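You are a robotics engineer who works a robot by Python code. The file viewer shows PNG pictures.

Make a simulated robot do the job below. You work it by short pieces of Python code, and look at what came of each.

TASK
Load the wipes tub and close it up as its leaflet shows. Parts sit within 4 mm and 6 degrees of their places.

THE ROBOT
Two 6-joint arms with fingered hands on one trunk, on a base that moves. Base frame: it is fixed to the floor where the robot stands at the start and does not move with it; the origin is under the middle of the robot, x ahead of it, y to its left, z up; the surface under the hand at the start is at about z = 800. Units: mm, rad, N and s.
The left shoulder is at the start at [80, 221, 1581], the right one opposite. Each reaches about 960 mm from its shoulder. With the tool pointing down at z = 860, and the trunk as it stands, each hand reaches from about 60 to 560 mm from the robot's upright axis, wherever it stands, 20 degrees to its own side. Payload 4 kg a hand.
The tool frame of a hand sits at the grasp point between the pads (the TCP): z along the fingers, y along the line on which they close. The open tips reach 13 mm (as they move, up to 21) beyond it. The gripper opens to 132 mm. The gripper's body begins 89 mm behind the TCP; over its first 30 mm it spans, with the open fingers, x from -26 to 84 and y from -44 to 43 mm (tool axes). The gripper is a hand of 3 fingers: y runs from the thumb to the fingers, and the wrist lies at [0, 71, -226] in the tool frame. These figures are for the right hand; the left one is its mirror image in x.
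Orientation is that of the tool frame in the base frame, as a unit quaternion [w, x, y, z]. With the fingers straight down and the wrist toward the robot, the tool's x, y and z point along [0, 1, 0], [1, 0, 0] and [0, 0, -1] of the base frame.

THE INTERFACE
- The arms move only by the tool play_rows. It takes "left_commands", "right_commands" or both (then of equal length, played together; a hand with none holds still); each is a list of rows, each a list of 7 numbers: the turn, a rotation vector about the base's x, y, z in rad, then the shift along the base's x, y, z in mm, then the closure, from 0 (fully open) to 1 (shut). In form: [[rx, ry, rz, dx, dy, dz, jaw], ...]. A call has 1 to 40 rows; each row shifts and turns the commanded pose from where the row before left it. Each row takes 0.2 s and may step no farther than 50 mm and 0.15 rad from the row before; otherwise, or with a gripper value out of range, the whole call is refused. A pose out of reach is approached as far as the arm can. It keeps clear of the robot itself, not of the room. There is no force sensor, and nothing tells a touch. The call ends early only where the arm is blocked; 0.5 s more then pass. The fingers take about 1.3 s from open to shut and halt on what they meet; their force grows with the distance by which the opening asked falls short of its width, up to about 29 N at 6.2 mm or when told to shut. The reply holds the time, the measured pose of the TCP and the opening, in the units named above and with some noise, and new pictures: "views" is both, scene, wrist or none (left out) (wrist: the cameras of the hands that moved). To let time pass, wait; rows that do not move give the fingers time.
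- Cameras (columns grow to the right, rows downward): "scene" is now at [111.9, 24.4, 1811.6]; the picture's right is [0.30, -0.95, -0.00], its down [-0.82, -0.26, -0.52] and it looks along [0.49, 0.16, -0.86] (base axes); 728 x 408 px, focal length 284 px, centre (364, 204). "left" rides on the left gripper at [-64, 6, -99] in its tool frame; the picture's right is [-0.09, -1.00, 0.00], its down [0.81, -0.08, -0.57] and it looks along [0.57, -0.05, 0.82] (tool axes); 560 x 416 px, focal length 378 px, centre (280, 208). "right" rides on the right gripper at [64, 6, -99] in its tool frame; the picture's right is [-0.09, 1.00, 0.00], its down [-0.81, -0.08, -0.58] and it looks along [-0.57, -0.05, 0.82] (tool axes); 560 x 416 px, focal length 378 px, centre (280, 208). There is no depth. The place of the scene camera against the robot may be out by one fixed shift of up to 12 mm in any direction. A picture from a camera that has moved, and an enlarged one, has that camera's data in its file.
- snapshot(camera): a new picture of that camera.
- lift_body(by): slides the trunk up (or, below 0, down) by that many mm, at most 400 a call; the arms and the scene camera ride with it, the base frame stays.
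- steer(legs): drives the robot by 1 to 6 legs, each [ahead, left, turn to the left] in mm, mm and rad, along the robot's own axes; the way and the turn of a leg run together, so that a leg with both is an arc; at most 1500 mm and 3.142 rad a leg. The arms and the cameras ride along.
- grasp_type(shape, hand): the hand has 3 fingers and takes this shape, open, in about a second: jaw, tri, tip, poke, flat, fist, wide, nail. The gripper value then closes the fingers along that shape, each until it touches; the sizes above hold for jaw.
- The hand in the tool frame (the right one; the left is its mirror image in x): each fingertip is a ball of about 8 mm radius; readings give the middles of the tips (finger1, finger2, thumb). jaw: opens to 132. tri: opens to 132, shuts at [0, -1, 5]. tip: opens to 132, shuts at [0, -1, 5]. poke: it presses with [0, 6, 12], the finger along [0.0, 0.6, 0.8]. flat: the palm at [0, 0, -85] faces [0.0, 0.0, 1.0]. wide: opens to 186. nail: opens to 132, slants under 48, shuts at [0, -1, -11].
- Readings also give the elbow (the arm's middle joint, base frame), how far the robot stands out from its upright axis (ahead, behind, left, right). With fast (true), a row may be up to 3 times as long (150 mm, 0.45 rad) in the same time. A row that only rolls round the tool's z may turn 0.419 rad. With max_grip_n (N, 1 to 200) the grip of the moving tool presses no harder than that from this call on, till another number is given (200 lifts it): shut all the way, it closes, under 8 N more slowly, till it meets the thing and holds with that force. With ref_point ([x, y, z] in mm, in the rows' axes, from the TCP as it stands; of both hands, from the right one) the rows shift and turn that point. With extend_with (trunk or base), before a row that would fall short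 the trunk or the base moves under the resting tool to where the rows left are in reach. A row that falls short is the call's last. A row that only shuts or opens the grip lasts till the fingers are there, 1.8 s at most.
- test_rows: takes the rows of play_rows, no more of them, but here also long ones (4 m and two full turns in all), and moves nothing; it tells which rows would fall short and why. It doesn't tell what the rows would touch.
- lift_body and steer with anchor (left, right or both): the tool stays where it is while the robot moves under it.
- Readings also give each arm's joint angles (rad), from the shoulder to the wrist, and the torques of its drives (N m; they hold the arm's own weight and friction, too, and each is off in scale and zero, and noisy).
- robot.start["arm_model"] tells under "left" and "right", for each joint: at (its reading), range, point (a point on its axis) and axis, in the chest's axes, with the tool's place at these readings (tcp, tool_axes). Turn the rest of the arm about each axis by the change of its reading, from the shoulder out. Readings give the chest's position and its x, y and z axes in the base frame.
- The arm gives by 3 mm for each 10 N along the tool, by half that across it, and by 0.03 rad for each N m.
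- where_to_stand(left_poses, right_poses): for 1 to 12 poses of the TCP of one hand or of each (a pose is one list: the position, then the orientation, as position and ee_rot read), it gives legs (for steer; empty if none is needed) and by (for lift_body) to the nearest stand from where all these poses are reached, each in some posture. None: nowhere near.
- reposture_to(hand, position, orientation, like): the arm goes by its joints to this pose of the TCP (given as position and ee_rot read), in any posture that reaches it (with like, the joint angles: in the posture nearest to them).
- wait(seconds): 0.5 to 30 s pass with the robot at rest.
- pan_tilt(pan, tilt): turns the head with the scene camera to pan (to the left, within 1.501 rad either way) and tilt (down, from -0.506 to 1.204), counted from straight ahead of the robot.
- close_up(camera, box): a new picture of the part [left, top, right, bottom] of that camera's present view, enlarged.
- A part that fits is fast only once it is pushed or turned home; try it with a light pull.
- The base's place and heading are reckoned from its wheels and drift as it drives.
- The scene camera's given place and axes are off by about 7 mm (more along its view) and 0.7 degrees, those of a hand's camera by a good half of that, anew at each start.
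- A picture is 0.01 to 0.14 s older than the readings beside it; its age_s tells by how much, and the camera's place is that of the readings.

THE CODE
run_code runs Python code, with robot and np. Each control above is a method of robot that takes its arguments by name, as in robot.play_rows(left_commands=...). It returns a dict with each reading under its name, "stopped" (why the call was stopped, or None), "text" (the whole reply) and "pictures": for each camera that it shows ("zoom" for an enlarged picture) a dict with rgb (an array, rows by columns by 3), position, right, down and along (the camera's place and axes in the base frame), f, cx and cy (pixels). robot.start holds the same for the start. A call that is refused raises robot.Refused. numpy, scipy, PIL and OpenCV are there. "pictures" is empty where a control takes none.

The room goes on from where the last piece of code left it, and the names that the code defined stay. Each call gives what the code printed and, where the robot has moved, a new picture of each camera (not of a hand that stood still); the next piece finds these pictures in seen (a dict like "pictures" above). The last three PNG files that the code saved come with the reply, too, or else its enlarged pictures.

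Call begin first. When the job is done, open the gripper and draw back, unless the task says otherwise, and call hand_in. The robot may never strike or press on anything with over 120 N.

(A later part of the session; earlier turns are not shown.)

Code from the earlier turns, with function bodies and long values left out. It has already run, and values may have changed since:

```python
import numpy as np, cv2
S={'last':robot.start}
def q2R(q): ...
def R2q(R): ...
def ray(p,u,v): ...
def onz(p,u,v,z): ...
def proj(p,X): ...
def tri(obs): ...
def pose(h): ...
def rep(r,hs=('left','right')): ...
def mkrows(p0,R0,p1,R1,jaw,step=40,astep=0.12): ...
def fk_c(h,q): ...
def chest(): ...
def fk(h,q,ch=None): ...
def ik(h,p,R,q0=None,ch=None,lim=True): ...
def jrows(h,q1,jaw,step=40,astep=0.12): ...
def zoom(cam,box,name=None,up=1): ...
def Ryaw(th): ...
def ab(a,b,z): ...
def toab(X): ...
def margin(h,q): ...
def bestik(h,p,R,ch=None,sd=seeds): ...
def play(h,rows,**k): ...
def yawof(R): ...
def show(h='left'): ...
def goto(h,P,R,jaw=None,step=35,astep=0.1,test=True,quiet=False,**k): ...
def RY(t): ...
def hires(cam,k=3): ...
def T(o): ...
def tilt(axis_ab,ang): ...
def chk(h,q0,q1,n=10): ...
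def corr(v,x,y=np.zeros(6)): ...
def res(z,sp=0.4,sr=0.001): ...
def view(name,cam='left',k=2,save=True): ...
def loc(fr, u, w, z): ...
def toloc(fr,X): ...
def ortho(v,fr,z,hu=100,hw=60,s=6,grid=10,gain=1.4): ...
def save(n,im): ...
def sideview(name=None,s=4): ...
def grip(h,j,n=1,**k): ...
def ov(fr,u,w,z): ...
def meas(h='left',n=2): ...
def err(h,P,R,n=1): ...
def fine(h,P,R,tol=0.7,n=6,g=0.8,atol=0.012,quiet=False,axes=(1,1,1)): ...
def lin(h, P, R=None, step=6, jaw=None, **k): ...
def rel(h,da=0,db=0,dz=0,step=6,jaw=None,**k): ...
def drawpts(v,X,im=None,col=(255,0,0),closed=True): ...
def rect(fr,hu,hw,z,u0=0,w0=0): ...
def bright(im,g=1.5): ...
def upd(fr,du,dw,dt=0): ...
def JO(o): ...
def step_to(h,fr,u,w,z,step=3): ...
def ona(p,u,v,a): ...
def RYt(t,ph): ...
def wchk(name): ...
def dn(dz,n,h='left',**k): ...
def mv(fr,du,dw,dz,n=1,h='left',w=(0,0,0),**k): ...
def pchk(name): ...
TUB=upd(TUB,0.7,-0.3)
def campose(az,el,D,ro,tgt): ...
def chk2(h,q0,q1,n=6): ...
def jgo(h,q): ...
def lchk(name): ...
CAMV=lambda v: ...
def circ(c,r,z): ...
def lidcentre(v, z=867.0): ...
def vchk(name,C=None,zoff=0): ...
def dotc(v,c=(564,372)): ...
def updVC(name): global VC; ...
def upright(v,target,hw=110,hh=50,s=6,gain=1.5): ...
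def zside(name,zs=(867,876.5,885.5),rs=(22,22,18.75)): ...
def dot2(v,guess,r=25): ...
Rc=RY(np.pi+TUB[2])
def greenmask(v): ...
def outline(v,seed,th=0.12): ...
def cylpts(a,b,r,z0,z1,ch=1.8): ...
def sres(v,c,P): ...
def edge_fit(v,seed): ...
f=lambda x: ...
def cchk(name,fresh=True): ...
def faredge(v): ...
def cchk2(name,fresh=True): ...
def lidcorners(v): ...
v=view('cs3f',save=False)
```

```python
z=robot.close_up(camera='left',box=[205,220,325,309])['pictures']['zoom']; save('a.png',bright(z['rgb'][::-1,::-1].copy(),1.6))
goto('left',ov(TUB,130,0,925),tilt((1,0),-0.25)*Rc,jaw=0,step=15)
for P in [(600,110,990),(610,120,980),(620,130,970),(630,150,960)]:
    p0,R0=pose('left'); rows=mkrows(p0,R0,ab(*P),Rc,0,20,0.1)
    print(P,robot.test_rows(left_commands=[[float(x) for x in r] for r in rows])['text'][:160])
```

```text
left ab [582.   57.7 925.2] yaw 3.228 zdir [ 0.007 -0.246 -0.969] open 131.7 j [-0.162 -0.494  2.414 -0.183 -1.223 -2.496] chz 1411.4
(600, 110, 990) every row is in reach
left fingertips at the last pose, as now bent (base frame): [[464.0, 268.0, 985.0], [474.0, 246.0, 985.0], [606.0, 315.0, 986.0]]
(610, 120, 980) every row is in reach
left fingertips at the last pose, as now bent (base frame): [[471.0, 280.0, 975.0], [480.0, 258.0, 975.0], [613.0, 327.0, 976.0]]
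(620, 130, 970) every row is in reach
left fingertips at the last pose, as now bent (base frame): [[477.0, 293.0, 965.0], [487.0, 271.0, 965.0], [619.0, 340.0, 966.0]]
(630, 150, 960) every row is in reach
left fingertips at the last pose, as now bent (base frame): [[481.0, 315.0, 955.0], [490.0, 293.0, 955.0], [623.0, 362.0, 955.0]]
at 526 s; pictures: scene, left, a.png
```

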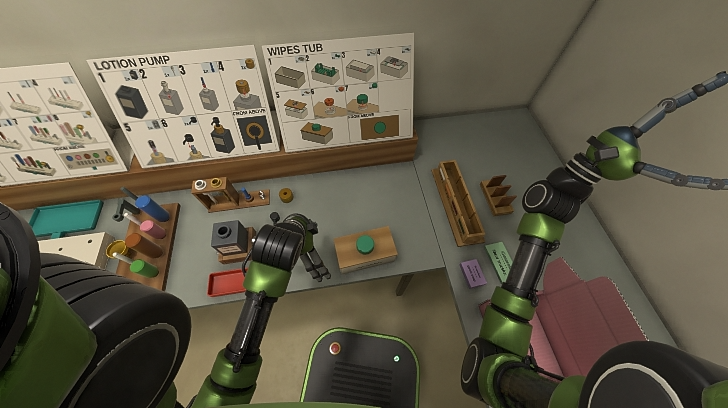

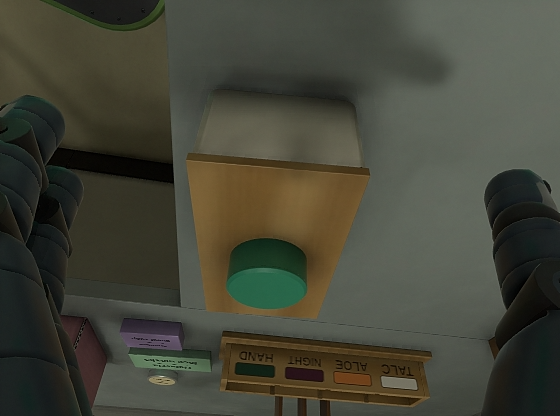

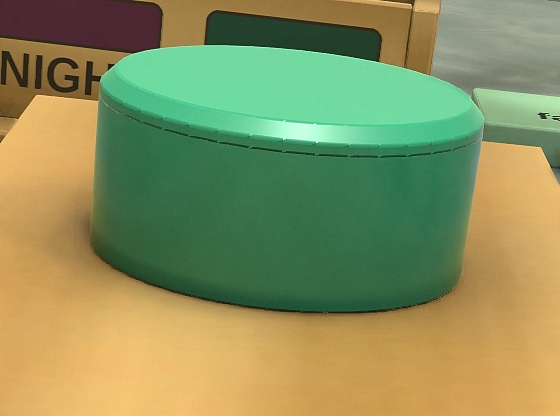

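```python
goto('left',(600,110,990),Rc,jaw=0,step=20)
r=robot.lift_body(by=100); S['last']=r
robot.wait(seconds=2); meas('left',1); show(); show('right')
z=robot.close_up(camera='scene',box=[170,150,470,318]); save('a.png',z['pictures']['zoom']['rgb'])
z=robot.close_up(camera='scene',box=[305,190,425,258]); save('b.png',z['pictures']['zoom']['rgb'])
```

```text
left ab [601.7 112.6 989.6] yaw 3.235 zdir [-0.002 -0.001 -1.   ] open 131.7 j [-0.122 -0.34   2.538 -0.325 -1.571 -2.724] chz 1410.6
left ab [ 600.3  112.8 1087.1] yaw 3.235 zdir [-0.002 -0.001 -1.   ] open 131.7 j [-0.124 -0.335  2.543 -0.326 -1.581 -2.728] chz 1508.7
right ab [ 499.5 -554.7 1448.6] yaw 3.091 zdir [-0.376 -0.551  0.745] open 131.8 j [0.264 0.026 2.    0.391 0.628 0.59 ] chz 1508.7
at 532 s; pictures: scene, right, left, a.png, b.png
```

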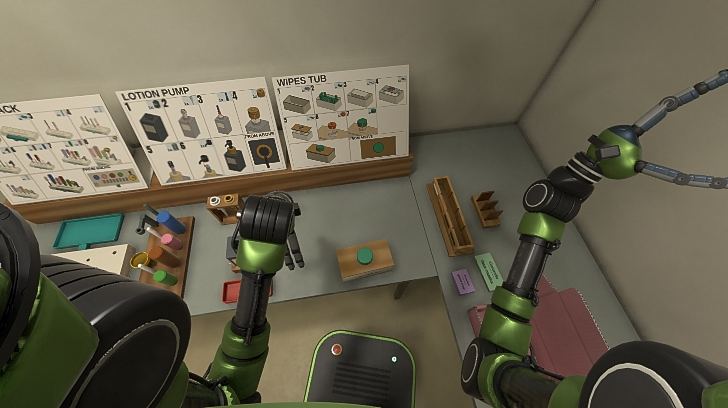

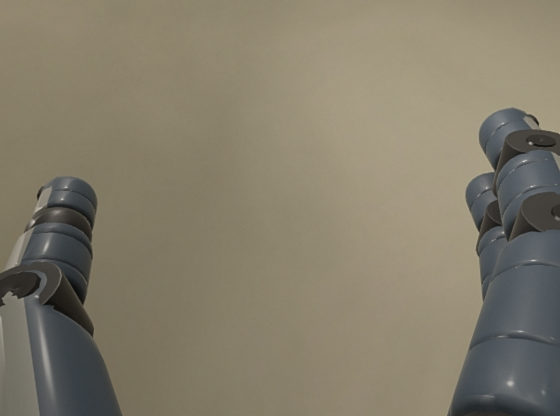

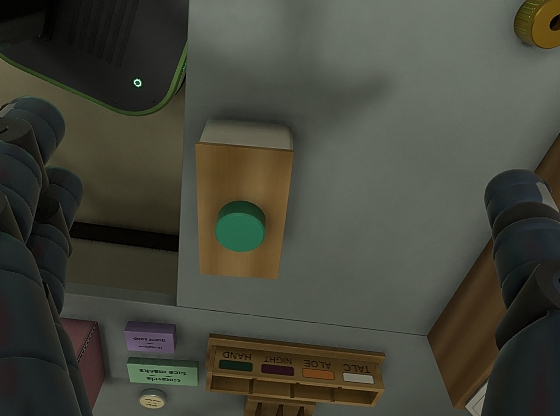

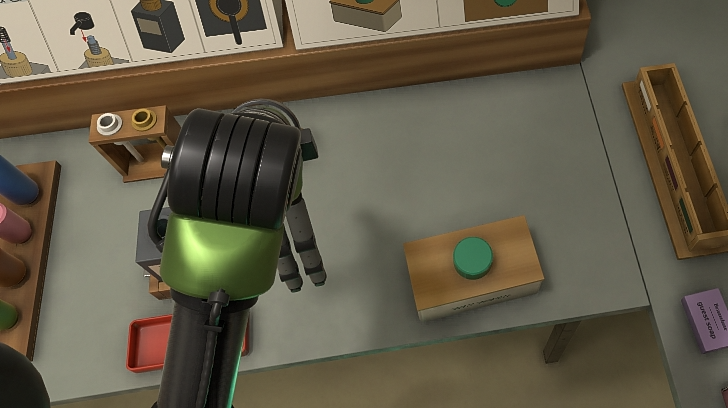

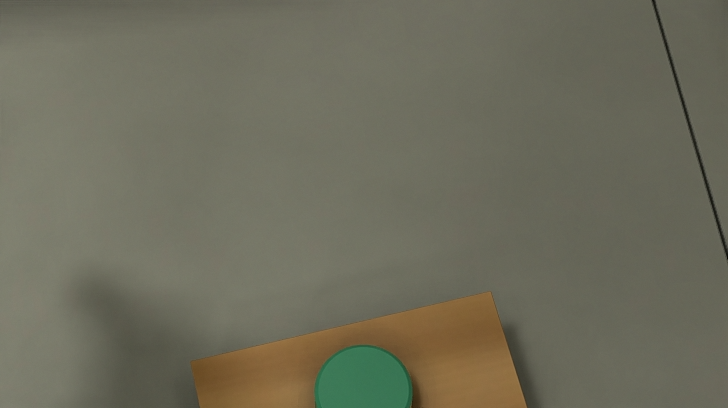

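Request:
hand_in()

```text
Handed in.
```

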